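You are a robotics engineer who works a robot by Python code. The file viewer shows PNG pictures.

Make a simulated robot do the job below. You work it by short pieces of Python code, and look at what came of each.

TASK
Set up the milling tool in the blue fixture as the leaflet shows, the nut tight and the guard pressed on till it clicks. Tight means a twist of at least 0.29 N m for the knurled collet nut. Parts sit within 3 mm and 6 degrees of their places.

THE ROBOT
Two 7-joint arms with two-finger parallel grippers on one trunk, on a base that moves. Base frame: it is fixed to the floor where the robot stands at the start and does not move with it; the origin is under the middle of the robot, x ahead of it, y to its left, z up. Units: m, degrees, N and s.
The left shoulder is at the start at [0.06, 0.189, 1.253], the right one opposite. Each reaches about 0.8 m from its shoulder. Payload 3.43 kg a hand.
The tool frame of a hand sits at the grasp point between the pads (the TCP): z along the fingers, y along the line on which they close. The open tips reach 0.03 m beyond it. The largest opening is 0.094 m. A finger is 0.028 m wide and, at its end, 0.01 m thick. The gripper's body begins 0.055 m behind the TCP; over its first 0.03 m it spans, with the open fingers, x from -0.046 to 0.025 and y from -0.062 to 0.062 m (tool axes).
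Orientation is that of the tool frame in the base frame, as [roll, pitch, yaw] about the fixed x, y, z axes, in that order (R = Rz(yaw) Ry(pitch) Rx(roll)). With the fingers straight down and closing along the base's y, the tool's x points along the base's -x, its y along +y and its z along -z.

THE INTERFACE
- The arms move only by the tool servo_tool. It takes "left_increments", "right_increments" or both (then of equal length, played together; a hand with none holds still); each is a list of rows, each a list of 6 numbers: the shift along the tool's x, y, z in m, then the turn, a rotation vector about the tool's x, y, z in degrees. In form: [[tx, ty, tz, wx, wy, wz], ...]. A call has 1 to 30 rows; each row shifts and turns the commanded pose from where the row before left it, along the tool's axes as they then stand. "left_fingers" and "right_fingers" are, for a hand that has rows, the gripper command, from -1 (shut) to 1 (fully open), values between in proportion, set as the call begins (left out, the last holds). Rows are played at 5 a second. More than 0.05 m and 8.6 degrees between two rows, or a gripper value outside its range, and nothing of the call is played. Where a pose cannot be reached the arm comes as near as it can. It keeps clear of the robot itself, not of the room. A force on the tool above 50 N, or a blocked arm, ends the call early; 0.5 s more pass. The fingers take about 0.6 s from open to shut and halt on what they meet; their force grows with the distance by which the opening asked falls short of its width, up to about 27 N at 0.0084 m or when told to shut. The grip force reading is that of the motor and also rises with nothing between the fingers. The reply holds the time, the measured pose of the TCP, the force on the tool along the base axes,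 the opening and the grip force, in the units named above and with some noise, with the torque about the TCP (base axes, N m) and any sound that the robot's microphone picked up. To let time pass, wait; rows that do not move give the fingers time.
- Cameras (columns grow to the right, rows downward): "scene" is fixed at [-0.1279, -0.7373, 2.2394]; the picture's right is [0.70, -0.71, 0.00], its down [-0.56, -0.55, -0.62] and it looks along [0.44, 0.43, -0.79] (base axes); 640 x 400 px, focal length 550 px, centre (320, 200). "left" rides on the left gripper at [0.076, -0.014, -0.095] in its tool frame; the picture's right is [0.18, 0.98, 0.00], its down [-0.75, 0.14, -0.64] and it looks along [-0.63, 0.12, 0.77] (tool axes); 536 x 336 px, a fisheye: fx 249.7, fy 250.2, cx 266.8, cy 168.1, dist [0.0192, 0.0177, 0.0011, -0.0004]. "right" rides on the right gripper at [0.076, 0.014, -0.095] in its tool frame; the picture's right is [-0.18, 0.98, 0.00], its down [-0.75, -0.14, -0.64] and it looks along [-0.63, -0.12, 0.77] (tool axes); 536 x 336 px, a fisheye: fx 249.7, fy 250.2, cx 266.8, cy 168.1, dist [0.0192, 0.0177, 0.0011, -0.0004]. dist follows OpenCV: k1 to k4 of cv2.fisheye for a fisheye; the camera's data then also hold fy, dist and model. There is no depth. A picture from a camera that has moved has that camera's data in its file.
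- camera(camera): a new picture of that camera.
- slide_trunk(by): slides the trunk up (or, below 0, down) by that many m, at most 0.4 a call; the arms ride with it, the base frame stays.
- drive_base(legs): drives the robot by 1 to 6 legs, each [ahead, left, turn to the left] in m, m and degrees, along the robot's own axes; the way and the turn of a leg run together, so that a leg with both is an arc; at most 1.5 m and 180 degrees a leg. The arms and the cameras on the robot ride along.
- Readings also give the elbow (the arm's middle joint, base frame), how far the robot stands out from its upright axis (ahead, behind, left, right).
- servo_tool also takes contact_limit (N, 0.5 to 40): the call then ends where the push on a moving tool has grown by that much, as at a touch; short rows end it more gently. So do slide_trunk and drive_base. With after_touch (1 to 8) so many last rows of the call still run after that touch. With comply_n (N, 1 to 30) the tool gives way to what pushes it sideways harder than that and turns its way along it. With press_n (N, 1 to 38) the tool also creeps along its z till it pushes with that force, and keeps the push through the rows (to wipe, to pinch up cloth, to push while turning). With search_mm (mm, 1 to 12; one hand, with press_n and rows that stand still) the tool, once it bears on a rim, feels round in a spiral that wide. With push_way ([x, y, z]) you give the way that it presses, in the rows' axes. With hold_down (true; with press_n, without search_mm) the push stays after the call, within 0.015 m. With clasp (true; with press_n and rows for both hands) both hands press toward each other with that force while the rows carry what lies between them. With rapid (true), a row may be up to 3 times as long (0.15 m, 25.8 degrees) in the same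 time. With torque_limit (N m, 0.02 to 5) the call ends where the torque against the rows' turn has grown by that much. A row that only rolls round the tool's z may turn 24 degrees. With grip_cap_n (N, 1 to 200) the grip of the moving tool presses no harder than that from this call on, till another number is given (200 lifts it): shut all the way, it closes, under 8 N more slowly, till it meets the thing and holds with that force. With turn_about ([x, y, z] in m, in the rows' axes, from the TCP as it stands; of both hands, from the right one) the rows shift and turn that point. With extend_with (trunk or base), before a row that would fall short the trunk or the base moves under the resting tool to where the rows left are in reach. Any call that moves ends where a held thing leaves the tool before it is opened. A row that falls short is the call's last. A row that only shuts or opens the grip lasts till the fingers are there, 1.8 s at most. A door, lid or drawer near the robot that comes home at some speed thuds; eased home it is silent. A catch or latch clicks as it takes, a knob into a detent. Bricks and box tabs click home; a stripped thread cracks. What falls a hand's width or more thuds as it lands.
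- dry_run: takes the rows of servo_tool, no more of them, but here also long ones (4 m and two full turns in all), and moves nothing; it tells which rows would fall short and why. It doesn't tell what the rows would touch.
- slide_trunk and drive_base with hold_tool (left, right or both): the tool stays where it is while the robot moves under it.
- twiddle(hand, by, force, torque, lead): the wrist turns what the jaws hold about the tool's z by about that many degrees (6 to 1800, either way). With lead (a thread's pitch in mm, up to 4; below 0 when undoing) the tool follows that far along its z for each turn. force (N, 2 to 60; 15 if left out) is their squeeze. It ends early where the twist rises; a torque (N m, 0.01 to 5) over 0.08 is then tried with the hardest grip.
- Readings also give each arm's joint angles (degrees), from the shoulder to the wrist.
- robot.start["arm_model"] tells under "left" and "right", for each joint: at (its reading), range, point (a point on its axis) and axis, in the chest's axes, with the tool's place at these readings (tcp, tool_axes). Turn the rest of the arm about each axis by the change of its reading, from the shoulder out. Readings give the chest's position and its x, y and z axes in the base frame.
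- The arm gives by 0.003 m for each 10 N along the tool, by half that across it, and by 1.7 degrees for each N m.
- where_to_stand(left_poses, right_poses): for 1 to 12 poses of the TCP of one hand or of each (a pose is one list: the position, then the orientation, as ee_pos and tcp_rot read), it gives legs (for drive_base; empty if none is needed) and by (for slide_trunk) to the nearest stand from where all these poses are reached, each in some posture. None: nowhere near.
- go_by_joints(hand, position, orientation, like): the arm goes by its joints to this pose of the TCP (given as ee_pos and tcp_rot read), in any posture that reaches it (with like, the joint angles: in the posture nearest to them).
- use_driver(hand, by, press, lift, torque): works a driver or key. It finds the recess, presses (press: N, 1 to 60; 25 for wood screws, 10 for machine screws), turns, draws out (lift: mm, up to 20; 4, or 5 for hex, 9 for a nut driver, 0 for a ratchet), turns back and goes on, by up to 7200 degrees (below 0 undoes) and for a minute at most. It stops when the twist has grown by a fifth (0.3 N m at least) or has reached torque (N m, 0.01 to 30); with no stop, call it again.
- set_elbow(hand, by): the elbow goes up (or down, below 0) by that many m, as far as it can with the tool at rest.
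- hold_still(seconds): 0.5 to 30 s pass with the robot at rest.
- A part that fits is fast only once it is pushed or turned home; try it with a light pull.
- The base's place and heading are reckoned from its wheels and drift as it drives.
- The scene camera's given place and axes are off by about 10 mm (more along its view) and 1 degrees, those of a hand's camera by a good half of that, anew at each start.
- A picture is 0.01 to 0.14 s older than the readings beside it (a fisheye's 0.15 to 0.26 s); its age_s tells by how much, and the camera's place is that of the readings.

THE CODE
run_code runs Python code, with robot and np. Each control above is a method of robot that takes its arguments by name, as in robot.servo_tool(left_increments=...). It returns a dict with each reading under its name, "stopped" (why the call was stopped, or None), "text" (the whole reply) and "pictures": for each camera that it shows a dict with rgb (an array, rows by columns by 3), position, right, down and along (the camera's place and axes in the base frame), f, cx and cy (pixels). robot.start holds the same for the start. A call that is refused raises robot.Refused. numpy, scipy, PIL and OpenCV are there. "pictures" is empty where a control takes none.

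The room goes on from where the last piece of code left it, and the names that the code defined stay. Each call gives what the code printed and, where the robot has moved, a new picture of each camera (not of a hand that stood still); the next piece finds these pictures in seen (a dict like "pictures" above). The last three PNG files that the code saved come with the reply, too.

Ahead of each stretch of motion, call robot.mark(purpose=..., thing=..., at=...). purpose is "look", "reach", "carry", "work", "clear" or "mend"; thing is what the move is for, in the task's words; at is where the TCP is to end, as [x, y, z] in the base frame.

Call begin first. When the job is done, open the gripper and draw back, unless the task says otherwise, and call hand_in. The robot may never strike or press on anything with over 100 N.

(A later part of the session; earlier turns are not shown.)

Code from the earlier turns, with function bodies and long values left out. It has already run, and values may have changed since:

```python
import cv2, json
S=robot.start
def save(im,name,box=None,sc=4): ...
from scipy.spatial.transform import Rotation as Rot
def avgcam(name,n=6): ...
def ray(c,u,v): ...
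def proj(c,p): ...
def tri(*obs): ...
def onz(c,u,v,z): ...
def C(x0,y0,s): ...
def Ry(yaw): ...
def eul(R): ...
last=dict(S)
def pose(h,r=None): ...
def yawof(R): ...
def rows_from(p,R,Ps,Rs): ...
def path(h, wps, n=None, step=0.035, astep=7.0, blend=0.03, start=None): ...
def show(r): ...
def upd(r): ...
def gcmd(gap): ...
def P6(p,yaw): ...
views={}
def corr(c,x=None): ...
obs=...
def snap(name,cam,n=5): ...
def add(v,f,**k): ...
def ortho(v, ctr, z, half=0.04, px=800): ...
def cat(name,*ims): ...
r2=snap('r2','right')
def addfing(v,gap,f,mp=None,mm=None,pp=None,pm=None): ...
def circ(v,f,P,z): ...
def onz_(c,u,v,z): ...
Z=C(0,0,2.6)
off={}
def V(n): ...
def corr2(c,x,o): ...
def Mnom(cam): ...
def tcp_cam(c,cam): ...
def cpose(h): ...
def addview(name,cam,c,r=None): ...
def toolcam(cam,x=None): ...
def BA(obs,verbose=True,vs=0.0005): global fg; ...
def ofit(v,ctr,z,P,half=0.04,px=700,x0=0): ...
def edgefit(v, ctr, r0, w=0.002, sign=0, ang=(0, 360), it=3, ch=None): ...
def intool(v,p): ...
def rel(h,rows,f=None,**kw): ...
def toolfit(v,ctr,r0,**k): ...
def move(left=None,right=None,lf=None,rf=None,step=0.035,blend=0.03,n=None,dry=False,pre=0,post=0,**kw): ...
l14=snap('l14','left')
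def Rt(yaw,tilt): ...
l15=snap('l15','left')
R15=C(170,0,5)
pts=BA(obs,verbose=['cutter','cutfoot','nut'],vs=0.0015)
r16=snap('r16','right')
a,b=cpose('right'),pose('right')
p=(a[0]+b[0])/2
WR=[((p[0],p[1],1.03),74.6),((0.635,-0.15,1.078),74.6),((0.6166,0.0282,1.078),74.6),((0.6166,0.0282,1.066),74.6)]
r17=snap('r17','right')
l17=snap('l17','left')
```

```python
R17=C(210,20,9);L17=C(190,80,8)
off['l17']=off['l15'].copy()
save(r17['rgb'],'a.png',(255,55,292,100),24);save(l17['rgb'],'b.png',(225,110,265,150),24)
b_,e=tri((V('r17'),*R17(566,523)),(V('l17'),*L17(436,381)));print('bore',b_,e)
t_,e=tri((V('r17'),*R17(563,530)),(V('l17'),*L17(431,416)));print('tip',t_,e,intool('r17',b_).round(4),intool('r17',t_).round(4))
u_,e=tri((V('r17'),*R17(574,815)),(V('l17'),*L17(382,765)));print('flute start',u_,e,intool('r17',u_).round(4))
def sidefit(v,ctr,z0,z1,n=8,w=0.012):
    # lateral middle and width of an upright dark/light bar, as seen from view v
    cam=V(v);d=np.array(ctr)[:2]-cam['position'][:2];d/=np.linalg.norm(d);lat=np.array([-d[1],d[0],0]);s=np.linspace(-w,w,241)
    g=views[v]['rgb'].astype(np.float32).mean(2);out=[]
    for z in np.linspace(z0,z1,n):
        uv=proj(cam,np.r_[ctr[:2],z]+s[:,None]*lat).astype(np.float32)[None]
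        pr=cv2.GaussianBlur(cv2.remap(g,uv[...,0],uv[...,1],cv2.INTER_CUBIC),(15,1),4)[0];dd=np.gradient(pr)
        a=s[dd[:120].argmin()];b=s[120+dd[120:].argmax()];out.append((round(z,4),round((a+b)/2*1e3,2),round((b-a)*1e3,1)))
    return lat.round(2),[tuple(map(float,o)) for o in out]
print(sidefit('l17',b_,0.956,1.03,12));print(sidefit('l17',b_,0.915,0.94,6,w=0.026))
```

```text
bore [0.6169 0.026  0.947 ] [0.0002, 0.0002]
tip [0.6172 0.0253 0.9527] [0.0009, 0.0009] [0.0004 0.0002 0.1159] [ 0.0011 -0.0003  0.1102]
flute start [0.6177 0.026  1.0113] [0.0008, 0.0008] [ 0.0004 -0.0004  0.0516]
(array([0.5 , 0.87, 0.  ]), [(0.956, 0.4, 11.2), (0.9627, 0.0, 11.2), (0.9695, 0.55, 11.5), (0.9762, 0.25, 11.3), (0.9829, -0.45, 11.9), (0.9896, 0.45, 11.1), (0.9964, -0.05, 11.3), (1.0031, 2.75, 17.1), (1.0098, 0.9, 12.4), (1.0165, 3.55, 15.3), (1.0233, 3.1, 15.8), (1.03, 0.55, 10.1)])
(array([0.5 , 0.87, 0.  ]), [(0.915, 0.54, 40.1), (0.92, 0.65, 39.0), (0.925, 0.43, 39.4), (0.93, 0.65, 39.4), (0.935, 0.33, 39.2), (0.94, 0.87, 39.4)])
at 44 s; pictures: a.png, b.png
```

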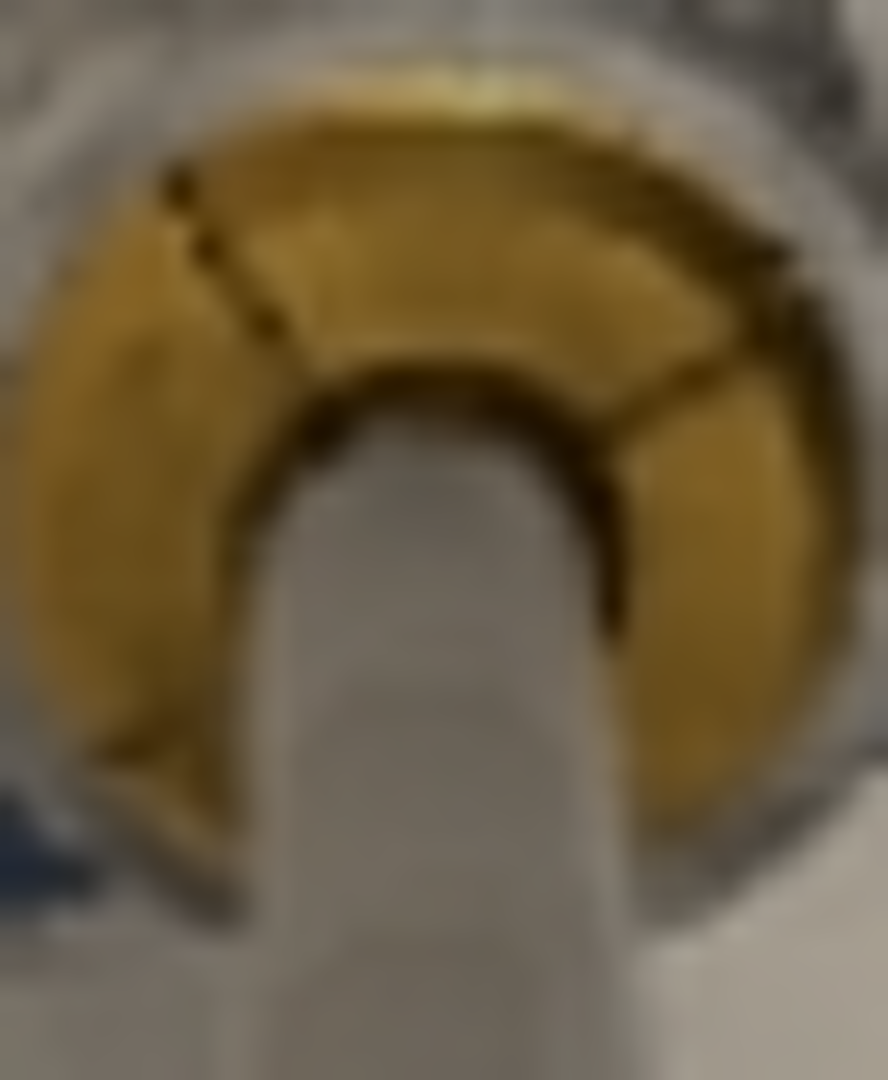

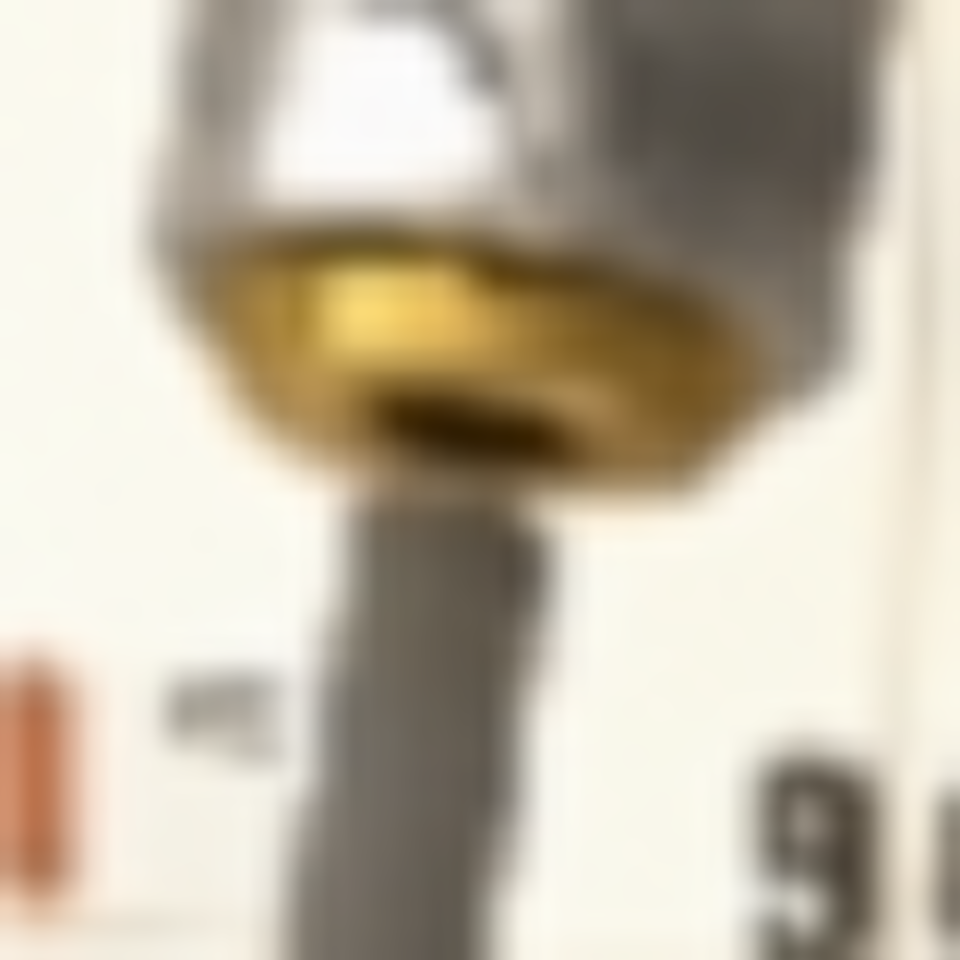

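```python
r=rel('right',[[-0.0003,0.0002,0.002],[0,0,0.003],[0,0,0.003]]+[[0,0,0.0045]]*12,contact_limit=4)
r18=snap('r18','right');l18=snap('l18','left')
save(r18['rgb'],'a.png',(210,20,340,140),8);save(l18['rgb'],'b.png',(190,80,310,210),8)
```

```text
left [0.4572 0.1284 1.0181] yaw -29.1 [-178.0, 41.7, 150.9] F [-0.5, 0.2, 0.1] T [0.01, 0.03, 0.0] gap 0.0939 0.0
right [0.6172 0.0282 1.0204] yaw 74.6 [-179.8, -0.2, -105.4] F [0.7, 1.3, -0.8] T [0.14, 0.0, -0.02] gap 0.0116 26.9
stopped stopped in row 13 (right hand): the force on the tool changed by as much as was asked; the commanded pose now lies on the row's line, as far along as the tool got clock 47.1 {"right joints allow a turn about the tool's z of": [220.0, -120.0], 'stopped in row 13 (right hand)': "the force on the tool changed by as much as was asked; the commanded pose now lies on the row's line, as far along as the tool got"}
  cam-pose right [0.6175 0.0293 1.0193] yaw 74.7 z [ 3.0e-04 -2.7e-03 -1.0e+00]
at 47 s; pictures: scene, right, a.png, b.png
```

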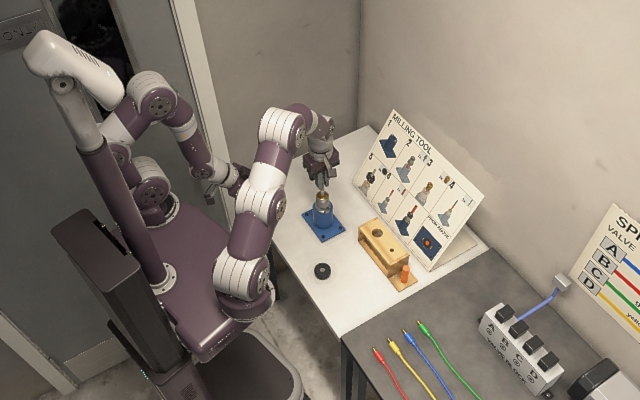

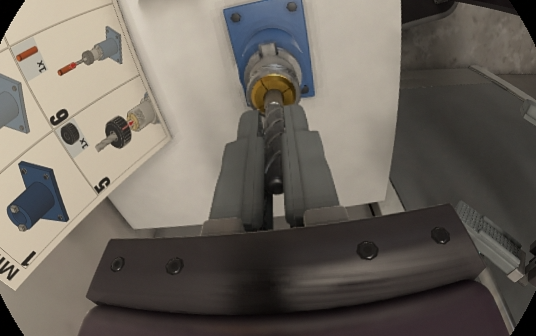

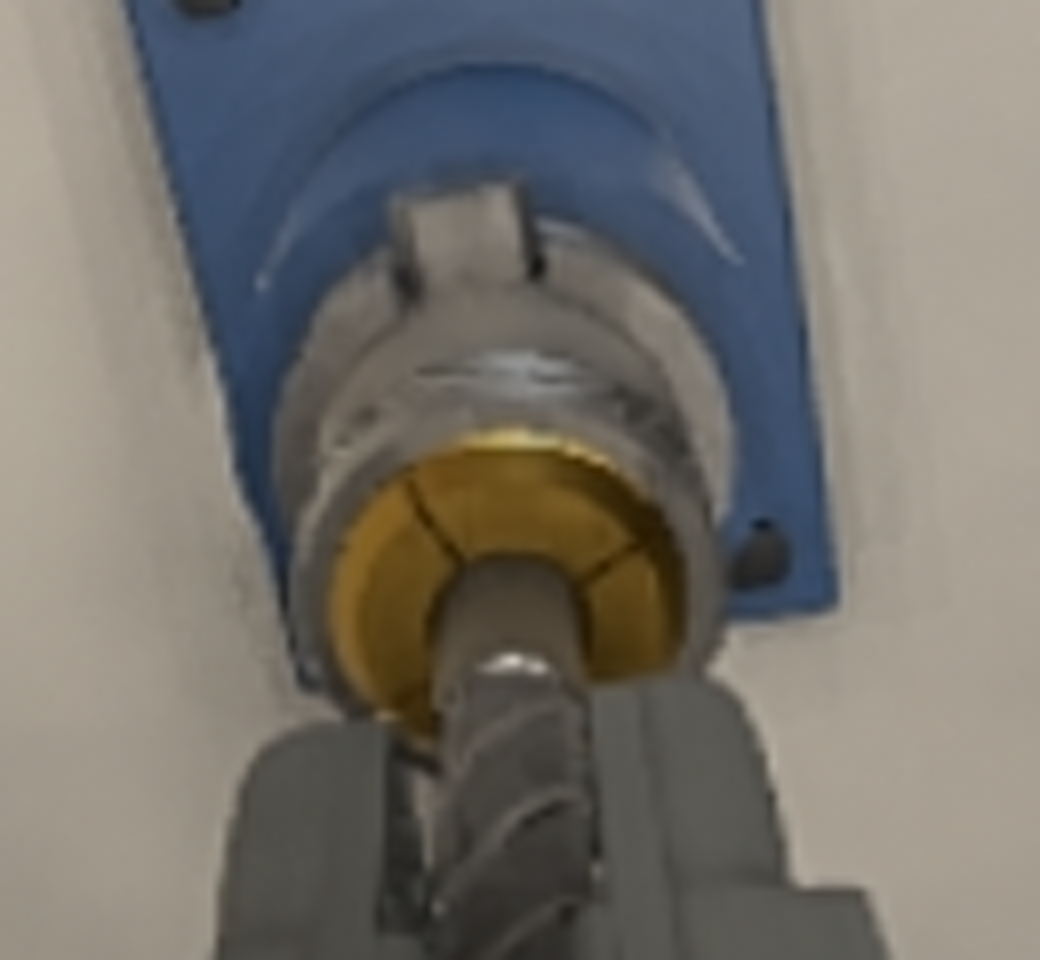

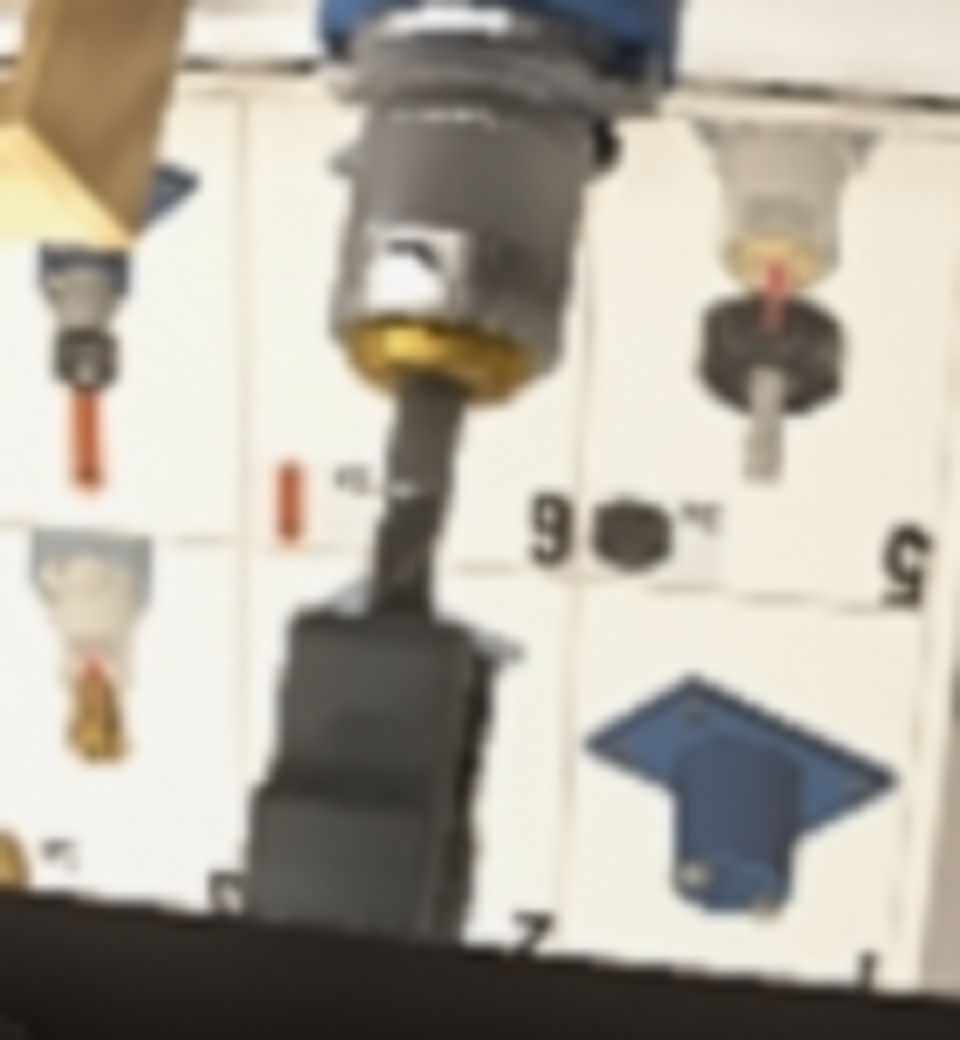

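```python
TC=toolcam('right');print(TC['position'])
for nm,uv in[('bar L',(110.5,238.5)),('bar R',(450.5,204)),('bar mid',(280,229.5)),('bar L2',(87,297)),('bar R2',(485.5,266))]:
    o,d=ray(TC,*uv);print(nm,[(o+d*(z-o[2])/d[2]).round(4).tolist() for z in(-0.050,-0.055,-0.060,-0.065,-0.07)])
save(r2['rgb'],'a.png',(255,130,330,235),11)
save(r17['rgb'],'b.png',(400,30,536,300),4.5)
save(l14['rgb'],'c.png',(0,120,100,320),6)
```

```text
[ 0.07099606  0.00850526 -0.09038004]
bar L [[0.0165, -0.0552, -0.05], [0.0232, -0.0473, -0.055], [0.03, -0.0394, -0.06], [0.0367, -0.0315, -0.065], [0.0435, -0.0236, -0.07]]
bar R [[0.0155, 0.0538, -0.05], [0.0224, 0.0482, -0.055], [0.0293, 0.0425, -0.06], [0.0361, 0.0369, -0.065], [0.043, 0.0313, -0.07]]
bar mid [[0.0164, 0.0024, -0.05], [0.0232, 0.0032, -0.055], [0.0299, 0.0039, -0.06], [0.0367, 0.0047, -0.065], [0.0434, 0.0054, -0.07]]
bar L2 [[-0.0484, -0.13, -0.05], [-0.0336, -0.1129, -0.055], [-0.0189, -0.0957, -0.06], [-0.0041, -0.0786, -0.065], [0.0107, -0.0614, -0.07]]
bar R2 [[-0.0474, 0.1054, -0.05], [-0.0328, 0.0934, -0.055], [-0.0181, 0.0814, -0.06], [-0.0034, 0.0694, -0.065], [0.0112, 0.0574, -0.07]]
at 47 s; pictures: a.png, b.png, c.png
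```

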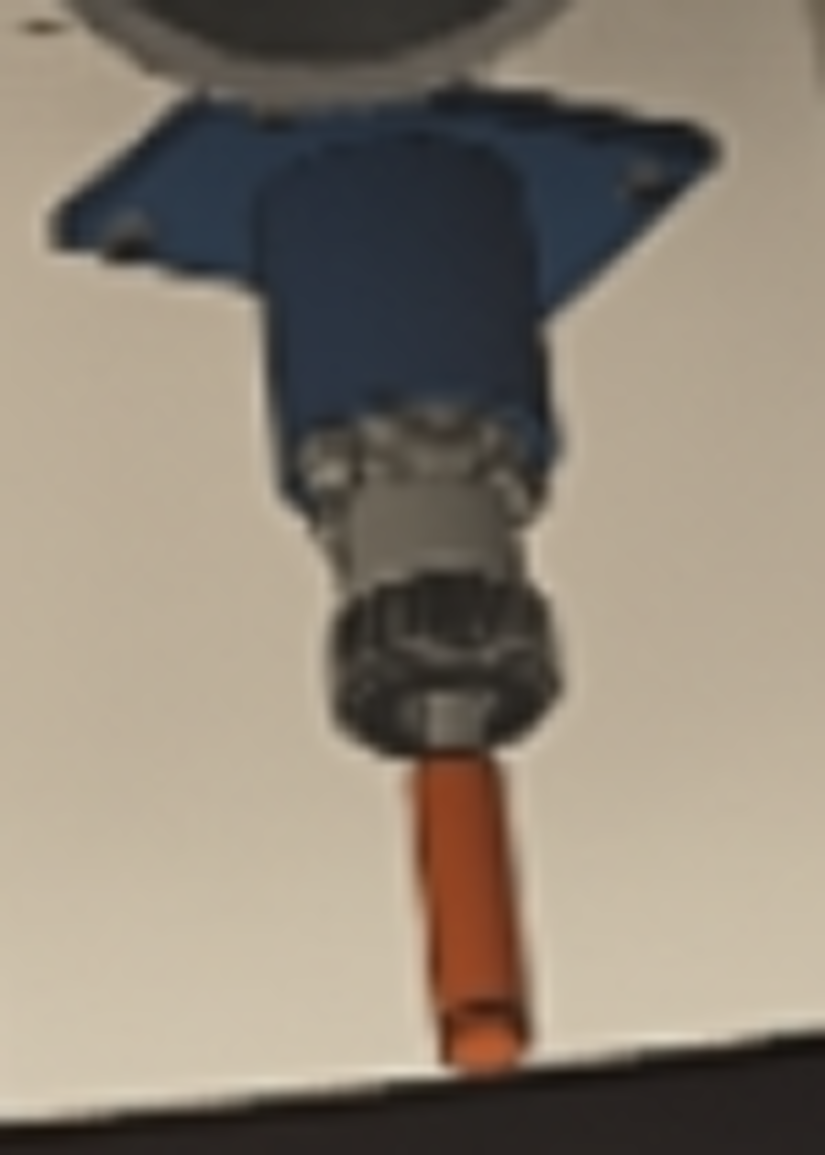

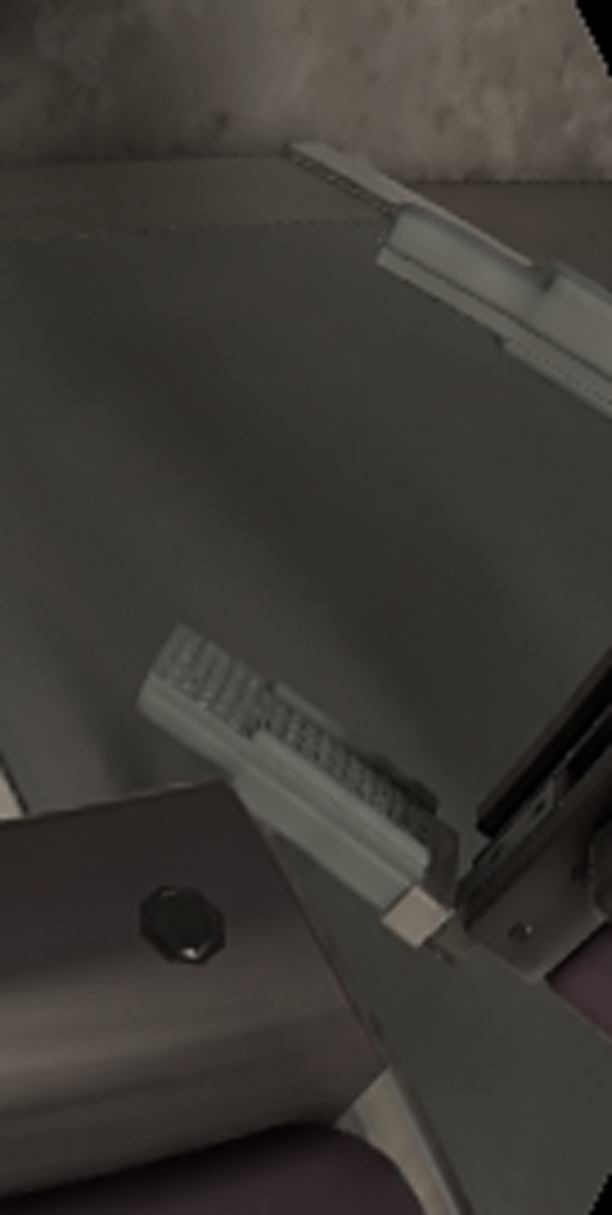

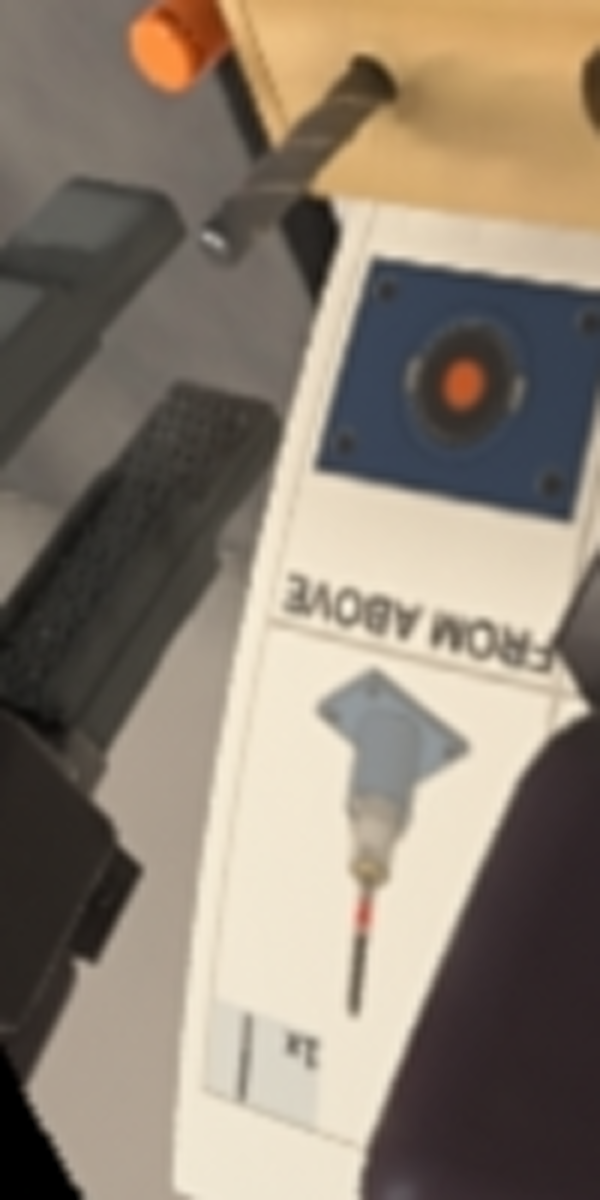

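```python
A=C(255,130,11)
def und(v,uv):
    o,d=ray(V(v),*uv);c=V(v);return np.array([d@c['right'],d@c['down']])/(d@c['along'])
q={k:und('r2',A(*u)) for k,u in dict(plate=(388,192),ftop=(413,468),nut=(446,704),gbot=(457,772),gtop=(486,1047)).items()}
ax=q['gtop']-q['plate'];ax/=np.linalg.norm(ax);t={k:(v-q['plate'])@ax for k,v in q.items()}
M=np.array([[t[k],1,-z*t[k]] for k,z in(('plate',.807),('ftop',.882),('gtop',1.038))]);s=np.linalg.solve(M,[.807,.882,1.038])
print({k:round((s[0]*v+s[1])/(1+s[2]*v),4) for k,v in t.items()})
cat('a.png',ortho('r15',pts['nut'],pts['nut'][2],px=700),ortho('r15',pts['nut'],0.798,px=700))
cat('b.png',ortho('l10',pts['nut'],pts['nut'][2],px=700),ortho('l1',pts['nut'],pts['nut'][2],px=700))
save(r16['rgb'],'c.png',(110,140,215,260),9)
```

```text
{'plate': np.float64(0.807), 'ftop': np.float64(0.882), 'nut': np.float64(0.9455), 'gbot': np.float64(0.9639), 'gtop': np.float64(1.038)}
at 47 s; pictures: a.png, b.png, c.png
```

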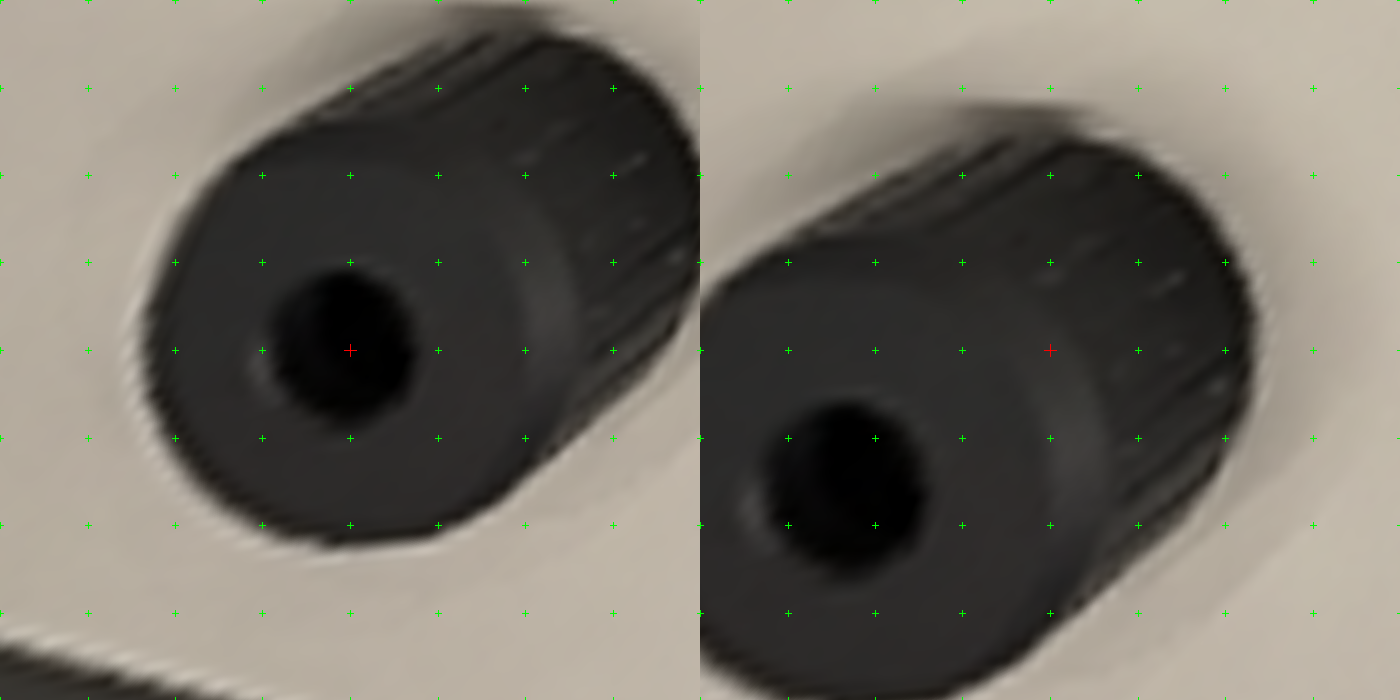

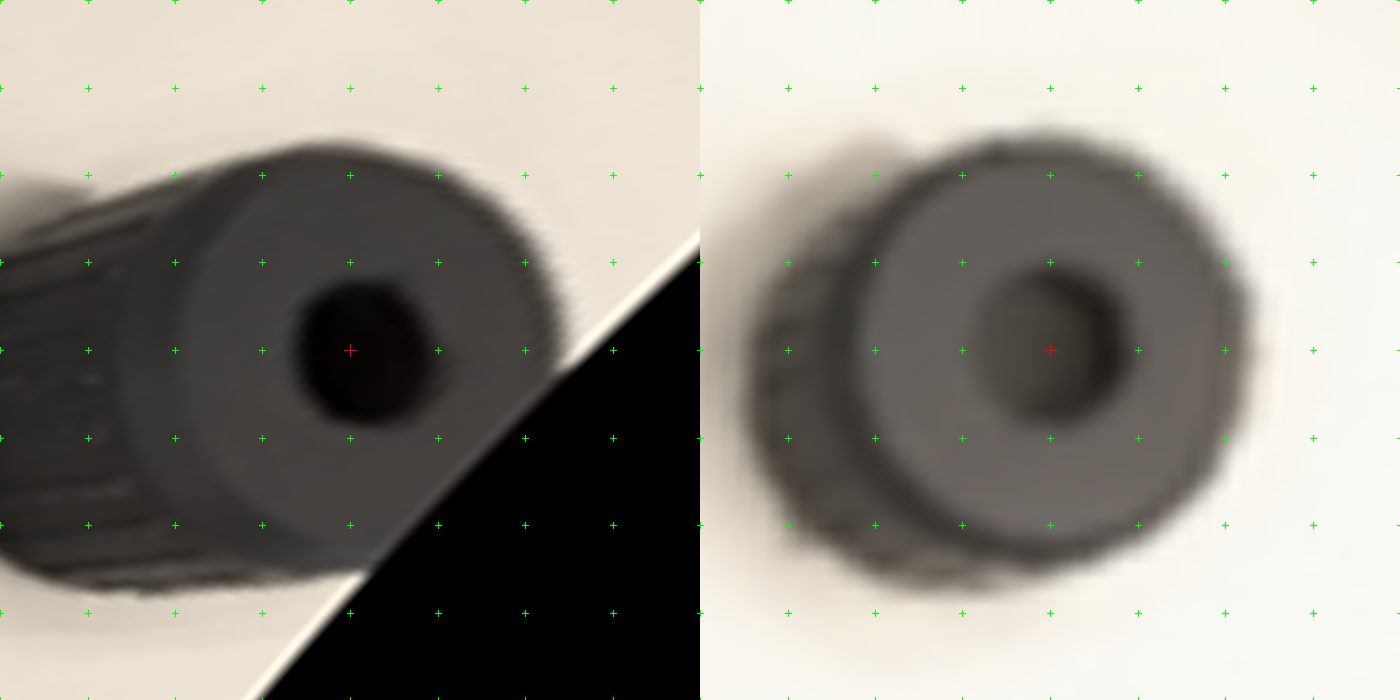

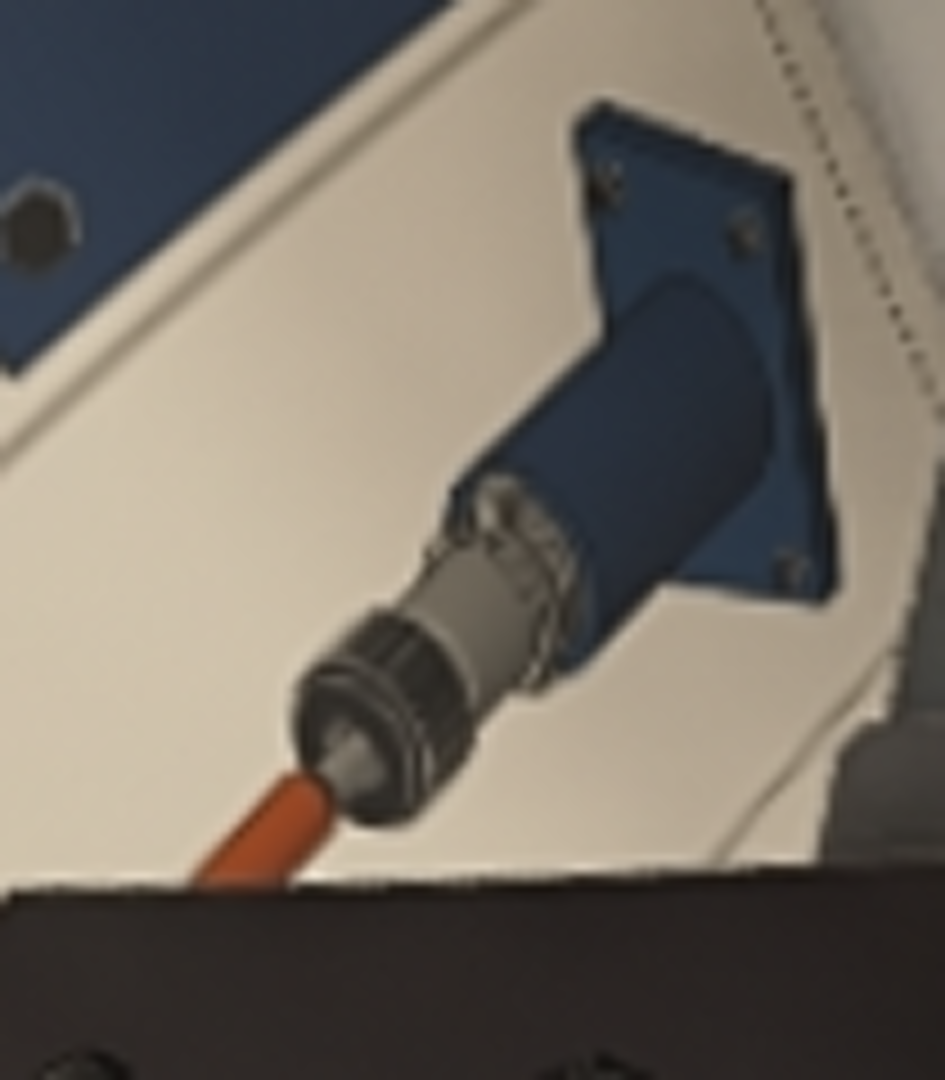

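```python
AM=S['arm_model']
def fk(h,q,chest=None,jac=False):
    m=AM[h];T=np.eye(4);ax=[];pt=[]
    for i in range(7):
        a=np.array(m['axis'][i]);a/=np.linalg.norm(a);p=np.array(m['point'][i])
        ax.append(T[:3,:3]@a);pt.append(T[:3,:3]@p+T[:3,3])
        Q=Rot.from_rotvec(a*np.radians(q[i]-m['at'][i])).as_matrix();Ti=np.eye(4);Ti[:3,:3]=Q;Ti[:3,3]=p-Q@p;T=T@Ti
    c=np.array(last['chest position']) if chest is None else np.array(chest)
    P=T[:3,:3]@np.array(m['tcp'])+T[:3,3];R=T[:3,:3]@np.array(m['tool_axes']).T
    if jac: return P+c,R,np.array([np.r_[np.cross(a,P-p),a] for a,p in zip(ax,pt)]).T,np.array(pt)+c
    return P+c,R
print(fk('right',last['right_joint angles'])[0],last['right_ee_pos'])
def ik(h,P,R,q,chest=None,it=60):
    q=np.array(q,float);lo,hi=np.array(AM[h]['range']).T
    for k in range(it):
        p,r,J,_=fk(h,q,chest,True);e=np.r_[P-p,0.3*Rot.from_matrix(R@r.T).as_rotvec()];J=J.copy();J[3:]*=.3
        if np.linalg.norm(e)<1e-5:break
        for rep in range(3):
            dq=np.degrees(J.T@np.linalg.solve(J@J.T+1e-5*np.eye(6),e));bad=((q+dq>hi)&(q>=hi-1e-6))|((q+dq<lo)&(q<=lo+1e-6))
            if not bad.any():break
            J[:,bad]=0
        q=np.clip(q+dq*min(1,10/np.abs(dq).max()),lo,hi)
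    return q,np.linalg.norm(e)
AX=np.array([0.6168,0.0282])
def nutpose(c,phi,th,nt):
    R=Rt(phi,th);return np.array(c)-R@np.array(nt),R
def sweep(th,nt,phis,q,chest=None,z=0.942,every=2):
    for i,ph in enumerate(phis):
        q,e=ik('right',*nutpose([*AX,z],ph,th,nt),q,chest)
        if i%every==0:print(ph,q.round(0),'err %.4f'%e)
    return q
q0=last['right_joint angles']
print('P pos');q=q0
for t in range(0,41,5):q,e=ik('right',*nutpose([*AX,.942],110,t,[.004,0,.026]),q)
sweep(40,[.004,0,.026],range(130,-70,-10),q)
print('P neg');q,e=ik('right',*nutpose([*AX,.942],23,40,[.004,0,.026]),[-23,30,40,95,0,-25,0])
sweep(40,[.004,0,.026],range(23,130,10),q);sweep(40,[.004,0,.026],range(23,-90,-10),q)
print('N');q=q0
for t in range(0,-26,-5):q,e=ik('right',*nutpose([*AX,.942],100,t,[.004,0,.028]),q)
sweep(-25,[.004,0,.028],range(100,40,-10),q);sweep(-25,[.004,0,.028],range(100,330,10),q)
```

```text
[0.61520134 0.03062149 1.02145072] [0.6172, 0.0282, 1.0204]
P pos
130 [  -7.   70.  -18.   98.   42.   55. -150.] err 0.0625
110 [  -5.   70.  -18.   96.   49.   55. -142.] err 0.0112
90 [  -4.   64.  -16.  107.   67.   44. -143.] err 0.0000
70 [  -6.   59.  -14.  119.   96.   36. -155.] err 0.0000
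50 [ -11.   55.  -11.  127.  133.   34. -170.] err 0.0000
30 [ -19.   17.   55.   91.  162.   24. -172.] err 0.0000
10 [ -13.   40.   15.  119.  164.   35. -172.] err 0.0826
-10 [ -18.   58.  -26.  128.  164.    9. -141.] err 0.1205
-30 [-40.  64. -23. 120.  92. -37. -29.] err 0.0000
-50 [-41.  69. -23. 107. 119. -47. -39.] err 0.0000
P neg
23 [-22.  25.  42. 101.  -1. -28.   0.] err 0.0000
43 [-14.  29.  37. 101. -41. -29.  14.] err 0.0000
63 [ -7.  37.  26. 100. -77. -33.  26.] err 0.0000
83 [  -5.   46.   16.   94. -107.  -41.   37.] err 0.0000
103 [  -4.   55.    9.   83. -128.  -53.   41.] err 0.0000
123 [  -6.   65.    3.   70. -142.  -68.   40.] err 0.0000
23 [-22.  25.  42. 101.  -1. -28.   0.] err 0.0000
3 [-31.  28.  38. 101.  38. -29. -13.] err 0.0000
-17 [-37.  37.  26. 100.  75. -33. -25.] err 0.0000
-37 [-40.  46.  16.  95. 105. -40. -36.] err 0.0000
-57 [-41.  55.  10.  84. 127. -53. -41.] err 0.0000
-77 [-39.  64.   4.  71. 141. -67. -40.] err 0.0000
N
100 [-34.  65. -10.  85. -28.  55. -47.] err 0.0000
80 [-32.  71. -21.  92. -22.  55. -33.] err 0.0306
60 [-29.  71. -21.  92. -15.  55. -22.] err 0.0538
100 [-34.  65. -10.  85. -28.  55. -47.] err 0.0000
120 [-35.  59.  -8.  95. -38.  43. -54.] err 0.0000
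140 [-35.  54.  -5. 104. -52.  31. -59.] err 0.0000
160 [-33.  49.  -2. 111. -73.  20. -58.] err 0.0000
180 [ -28.   43.    7.  112. -107.   12.  -47.] err 0.0000
200 [ -23.   25.   38.   94. -150.    3.  -27.] err 0.0000
220 [ -18.    5.   79.   59. -147.  -17.  -53.] err 0.0000
240 [ -13.    7.   83.   47. -143.  -31.  -77.] err 0.0000
260 [ -11.   15.   80.   38. -145.  -44.  -95.] err 0.0000
280 [ -10.   25.   73.   31. -149.  -56. -109.] err 0.0000
300 [ -10.   35.   64.   25. -154.  -67. -122.] err 0.0000
320 [ -12.   46.   54.   19. -160.  -78. -135.] err 0.0000
at 47 s; pictures: none, as the robot has not moved
```

```python
def toolpts(P,R,gap=0.094):
    L=[[x,y*(gap/2+.012),z] for x in(-.014,.014) for y in(-1,1) for z in(.03,0,-.03)]+[[x,y,z] for x in(-.046,.025) for y in(-.062,0,.062) for z in(-.055,-.1)]+[[.095,y,z] for y in(-.03,.03) for z in(-.085,-.125)]
    return P+np.array(L)@R.T
def armpts(h,q):
    P,R,J,pt=fk(h,q,None,True);S_=[pt[1],pt[2],pt[3],pt[5],P-0.1*R[:,2]]
    return np.vstack([np.linspace(a,b,6) for a,b in zip(S_[:-1],S_[1:])]),toolpts(P,R)
from scipy.spatial.distance import cdist
def clear2(ql,qr):
    a,b=armpts('left',ql);c,d=armpts('right',qr)
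    return round(min(cdist(a,c).min()-.11,cdist(a,d).min()-.055,cdist(b,c).min()-.055,cdist(b,d).min()),3)
NT=np.array([.004,0,.026])
qs={};q=[-22,25,42,101,0,-28,0]
for ph in range(20,-71,-10):q,e=ik('right',*nutpose([*AX,.942],ph,40,NT),q);qs[ph]=q
for P_,yw in[((0.39,0.26,1.04),30),((0.39,0.26,1.0),30),((0.37,0.25,1.0),30),((0.39,0.26,1.06),40)]:
    ql,e=ik('left',np.array(P_),Ry(yw),[5,0,30,130,0,20,20]);print(P_,ql.round(0),round(e,4),[clear2(ql,qs[p]) for p in(-30,-40,-50,-60,-70)],proj(toolcam('left'),(np.array([[*AX,z] for z in(0.88,0.95,1.04,1.1)])-P_)@Ry(yw)).round(0).tolist(),toolpts(np.array(P_),Ry(yw))[:,1].max().round(3))
print('handle',tri((V('s1'),197,177),(V('l1'),450,68),(V('l0'),427,149)))
NUT=np.array([pts['nut'][0],pts['nut'][1],0.809])
for ph in(80,90,100):
    for dz in(0.0,0.08):
        q,e=ik('right',*nutpose(NUT+[0,0,dz],ph,40,NT),[15,45,40,80,-110,-40,40]);print(ph,dz,q.round(0),round(e,4))
```

```text
(0.39, 0.26, 1.04) [  9.  -5.  31. 136.  -0.  19.  21.] 0.0 [np.float64(0.077), np.float64(0.063), np.float64(0.056), np.float64(0.059), np.float64(0.064)] [[39.0, 106.0], [8.0, 132.0], [-41.0, 180.0], [-77.0, 222.0]] 0.337
(0.39, 0.26, 1.0) [  9.   1.  36. 134.  -0.   9.  21.] 0.0 [np.float64(0.077), np.float64(0.063), np.float64(0.056), np.float64(0.059), np.float64(0.071)] [[22.0, 120.0], [-13.0, 151.0], [-65.0, 207.0], [-102.0, 255.0]] 0.337
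(0.37, 0.25, 1.0) [  7.  -2.  38. 137.  -0.   7.  24.] 0.0 [np.float64(0.075), np.float64(0.064), np.float64(0.062), np.float64(0.069), np.float64(0.082)] [[27.0, 134.0], [-6.0, 166.0], [-53.0, 221.0], [-86.0, 268.0]] 0.327
(0.39, 0.26, 1.06) [  9.  -8.  28. 137.  -0.  24.  31.] 0.0 [np.float64(0.07), np.float64(0.064), np.float64(0.063), np.float64(0.063), np.float64(0.07)] [[35.0, 65.0], [-0.0, 86.0], [-56.0, 125.0], [-101.0, 163.0]] 0.337
handle (array([0.4081, 0.3818, 0.9279]), [0.0043, 0.0025, 0.0022])
80 0.0 [ 20.  41.  60.  80. -99. -40.  -2.] 0.0
80 0.08 [  20.   25.   57.   94. -104.  -41.    6.] 0.0
90 0.0 [  19.   45.   54.   79. -111.  -41.    3.] 0.0
90 0.08 [  19.   30.   51.   92. -116.  -43.   10.] 0.0
100 0.0 [  17.   48.   49.   78. -122.  -43.    7.] 0.0
100 0.08 [  17.   33.   47.   90. -126.  -45.   13.] 0.0
at 47 s; pictures: none, as the robot has not moved
```

```python
for P_,yw in[((0.39,0.24,1.13),20),((0.39,0.24,1.13),15),((0.38,0.24,1.15),20),((0.40,0.24,1.15),20),((0.40,0.24,1.17),22)]:
    ql,e=ik('left',np.array(P_),Ry(yw),[5,0,20,130,0,30,20]);print(P_,yw,ql.round(0),round(e,4),[float(clear2(ql,qs[p])) for p in(-30,-40,-50,-60,-70)],proj(toolcam('left'),(np.array([[*AX,z] for z in(0.95,1.04,1.08)])-P_)@Ry(yw)).round(0).tolist(),toolpts(np.array(P_),Ry(yw))[:,1].max().round(3))
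qa,e=ik('right',np.array([0.585,-0.085,1.04]),Ry(74.6),last['right_joint angles']);print(qa.round(0))
qb,e=ik('right',*nutpose(NUT+[0,0,.075],90,40,NT),[19,30,51,92,-116,-43,10])
for t in np.linspace(0,1,9):
    P_,R_=fk('right',qa+(qb-qa)*t);T=toolpts(P_,R_,.075);print(round(t,2),P_.round(3),R_[:,2].round(2),'minz',T[:,2].min().round(3),'maxx',T[:,0].max().round(3),'axis d',np.linalg.norm(T[:,:2]-AX,axis=1).min().round(3))
qL0=np.array(last['left_joint angles']);qL1,e=ik('left',np.array((0.40,0.24,1.15)),Ry(20),[5,0,20,130,0,30,20])
for t in np.linspace(0,1,9):
    q=qL0+(qL1-qL0)*t;P_,R_=fk('left',q);T=toolpts(P_,R_);print(round(t,2),P_.round(3),R_[:,2].round(2),'minz',T[:,2].min().round(3),'maxy',T[:,1].max().round(3),'axis d',np.linalg.norm(T[:,:2]-AX,axis=1).min().round(3),clear2(q,qa),clear2(q,qb))
```

```text
(0.39, 0.24, 1.13) 20 [  3. -14.  14. 139.  -0.  41.  17.] 0.0 [0.057, 0.045, 0.038, 0.039, 0.043] [[74.0, 134.0], [42.0, 171.0], [26.0, 192.0]] 0.314
(0.39, 0.24, 1.13) 15 [  3. -14.  14. 139.  -0.  41.  12.] 0.0 [0.055, 0.041, 0.035, 0.038, 0.041] [[84.0, 147.0], [55.0, 185.0], [40.0, 206.0]] 0.312
(0.38, 0.24, 1.15) 20 [  3. -17.  12. 139.  -0.  46.  17.] 0.0 [0.063, 0.054, 0.049, 0.045, 0.049] [[80.0, 132.0], [50.0, 167.0], [35.0, 186.0]] 0.314
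(0.4, 0.24, 1.15) 20 [  3. -14.  12. 136.  -0.  46.  17.] 0.0 [0.051, 0.044, 0.04, 0.038, 0.038] [[81.0, 123.0], [50.0, 157.0], [33.0, 176.0]] 0.314
(0.4, 0.24, 1.17) 22 [  3. -15.  10. 134.  -0.  51.  19.] 0.0 [0.052, 0.045, 0.041, 0.042, 0.043] [[84.0, 112.0], [53.0, 143.0], [37.0, 160.0]] 0.315
[ -9.  40.  -8. 112.   0.  36. -66.]
0.0 [ 0.585 -0.085  1.04 ] [ 0.  0. -1.] minz 1.01 maxx 0.657 axis d 0.072
0.12 [ 0.611 -0.13   1.02 ] [ 0.13 -0.1  -0.99] minz 0.982 maxx 0.676 axis d 0.104
0.25 [ 0.631 -0.16   1.002] [ 0.25 -0.13 -0.96] minz 0.959 maxx 0.689 axis d 0.13
0.38 [ 0.643 -0.176  0.984] [ 0.34 -0.09 -0.94] minz 0.938 maxx 0.701 axis d 0.148
0.5 [ 0.641 -0.177  0.964] [ 0.39  0.01 -0.92] minz 0.916 maxx 0.7 axis d 0.159
0.62 [ 0.625 -0.168  0.943] [ 0.39  0.16 -0.91] minz 0.895 maxx 0.683 axis d 0.16
0.75 [ 0.592 -0.151  0.924] [ 0.32  0.33 -0.89] minz 0.878 maxx 0.648 axis d 0.16
0.88 [ 0.542 -0.133  0.911] [ 0.18  0.5  -0.85] minz 0.87 maxx 0.597 axis d 0.138
1.0 [ 0.48  -0.115  0.906] [ 0.    0.64 -0.77] minz 0.875 maxx 0.542 axis d 0.143
0.0 [0.456 0.129 1.02 ] [ 0.57 -0.35 -0.75] minz 0.987 maxy 0.234 axis d 0.168 0.143 0.183
0.12 [0.461 0.101 1.051] [ 0.51 -0.5  -0.7 ] minz 1.007 maxy 0.21 axis d 0.145 0.108 0.166
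0.25 [0.454 0.082 1.078] [ 0.42 -0.61 -0.67] minz 1.025 maxy 0.196 axis d 0.137 0.097 0.166
0.38 [0.44  0.075 1.098] [ 0.29 -0.66 -0.69] minz 1.039 maxy 0.192 axis d 0.149 0.109 0.179
0.5 [0.423 0.083 1.111] [ 0.17 -0.65 -0.74] minz 1.049 maxy 0.198 axis d 0.176 0.122 0.196
0.62 [0.407 0.104 1.118] [ 0.06 -0.57 -0.82] minz 1.059 maxy 0.214 axis d 0.185 0.139 0.215
0.75 [0.397 0.139 1.124] [-0.01 -0.43 -0.9 ] minz 1.072 maxy 0.239 axis d 0.191 0.161 0.238
0.88 [0.395 0.186 1.133] [-0.03 -0.23 -0.97] minz 1.09 maxy 0.275 axis d 0.203 0.192 0.268
1.0 [0.4  0.24 1.15] [ 0. -0. -1.] minz 1.12 maxy 0.314 axis d 0.228 0.238 0.268
at 47 s; pictures: none, as the robot has not moved
```

```python
robot.mark(purpose='clear',thing='milling cutter',at=[0.56,-0.10,1.045])
move(right=[((0.604,-0.02,1.035),74.6),((0.56,-0.10,1.045),74.6)],rf=gcmd(0.074),pre=1,step=0.035)
l19=snap('l19','left');save(l19['rgb'],'a.png',(190,80,310,210),8)
qL1,e=ik('left',np.array((0.388,0.245,1.14)),Ry(20),[5,0,20,130,0,30,20]);print(qL1.round(1))
robot.mark(purpose='clear',thing='brass collet',at=[0.388,0.245,1.14])
r=upd(robot.go_by_joints(hand='left',position=[0.388,0.245,1.14],orientation=[float(x) for x in eul(Ry(20))],like=[float(x) for x in qL1]))
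print(r['left_joint angles'],r['right_joint angles'],r['chest position'])
qa=np.array(r['right_joint angles']);qb,e=ik('right',*nutpose(NUT+[0,0,.13],90,40,NT),[19,30,51,92,-116,-43,10]);print(qb.round(0),e)
for t in np.linspace(0,1,9):
    P_,R_=fk('right',qa+(qb-qa)*t);T=toolpts(P_,R_,.075);print(round(t,2),P_.round(3),R_[:,2].round(2),'minz',T[:,2].min().round(3),'maxx',T[:,0].max().round(3),'axis d',np.linalg.norm(T[:,:2]-AX,axis=1).min().round(3))
```

```text
left [0.4572 0.1279 1.0182] yaw -29.1 [-178.0, 41.7, 150.9] F [0.1, 0.1, 0.8] T [0.01, 0.01, -0.02] gap 0.0939 0.1
right [ 0.5572 -0.099   1.0456] yaw 74.6 [-180.0, 0.1, -105.4] F [-0.3, 0.6, -0.1] T [0.04, 0.0, 0.02] gap 0.0738 0.0
stopped None clock 49.6 {"right joints allow a turn about the tool's z of": [240.0, -100.0]}
  cam-pose right [ 0.5554 -0.0995  1.0435] yaw 74.7 z [-0.0011 -0.0012 -1.    ]
[  4.7 -14.9  13.  138.3  -0.   43.7  15.3]
left [0.3885 0.2446 1.1403] yaw 20.1 [179.9, 0.0, -159.9] F [0.4, -0.1, 0.3] T [-0.01, -0.02, -0.02] gap 0.0939 0.1
right [ 0.557  -0.0987  1.0458] yaw 74.6 [-180.0, -0.1, -105.4] F [-0.6, -0.5, 1.0] T [0.02, 0.01, 0.03] gap 0.0738 0.0
stopped None clock 53.0 {}
[5.1, -16.2, 14.1, 137.8, -0.1, 44.2, 15.3] [-8.0, 33.3, -4.5, 118.2, -0.2, 33.0, -66.7] [0.1304, 0.0402, 1.2025]
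[  19.   21.   47.  100. -121.  -45.   16.] 1.503045249017207e-08
0.0 [ 0.556 -0.097  1.045] [ 0. -0. -1.] minz 1.015 maxx 0.628 axis d 0.094
0.12 [ 0.585 -0.137  1.033] [ 0.14 -0.09 -0.99] minz 0.995 maxx 0.648 axis d 0.117
0.25 [ 0.609 -0.163  1.023] [ 0.28 -0.11 -0.95] minz 0.979 maxx 0.666 axis d 0.138
0.38 [ 0.624 -0.173  1.013] [ 0.38 -0.06 -0.92] minz 0.966 maxx 0.683 axis d 0.152
0.5 [ 0.626 -0.171  1.001] [ 0.43  0.05 -0.9 ] minz 0.952 maxx 0.685 axis d 0.157
0.62 [ 0.614 -0.159  0.988] [ 0.42  0.2  -0.88] minz 0.938 maxx 0.672 axis d 0.156
0.75 [ 0.584 -0.143  0.975] [ 0.35  0.37 -0.86] minz 0.928 maxx 0.641 axis d 0.155
0.88 [ 0.539 -0.127  0.965] [ 0.2   0.52 -0.83] minz 0.923 maxx 0.594 axis d 0.133
1.0 [ 0.48  -0.115  0.961] [ 0.    0.64 -0.77] minz 0.93 maxx 0.542 axis d 0.143
at 53 s; pictures: scene, right, left, a.png
```

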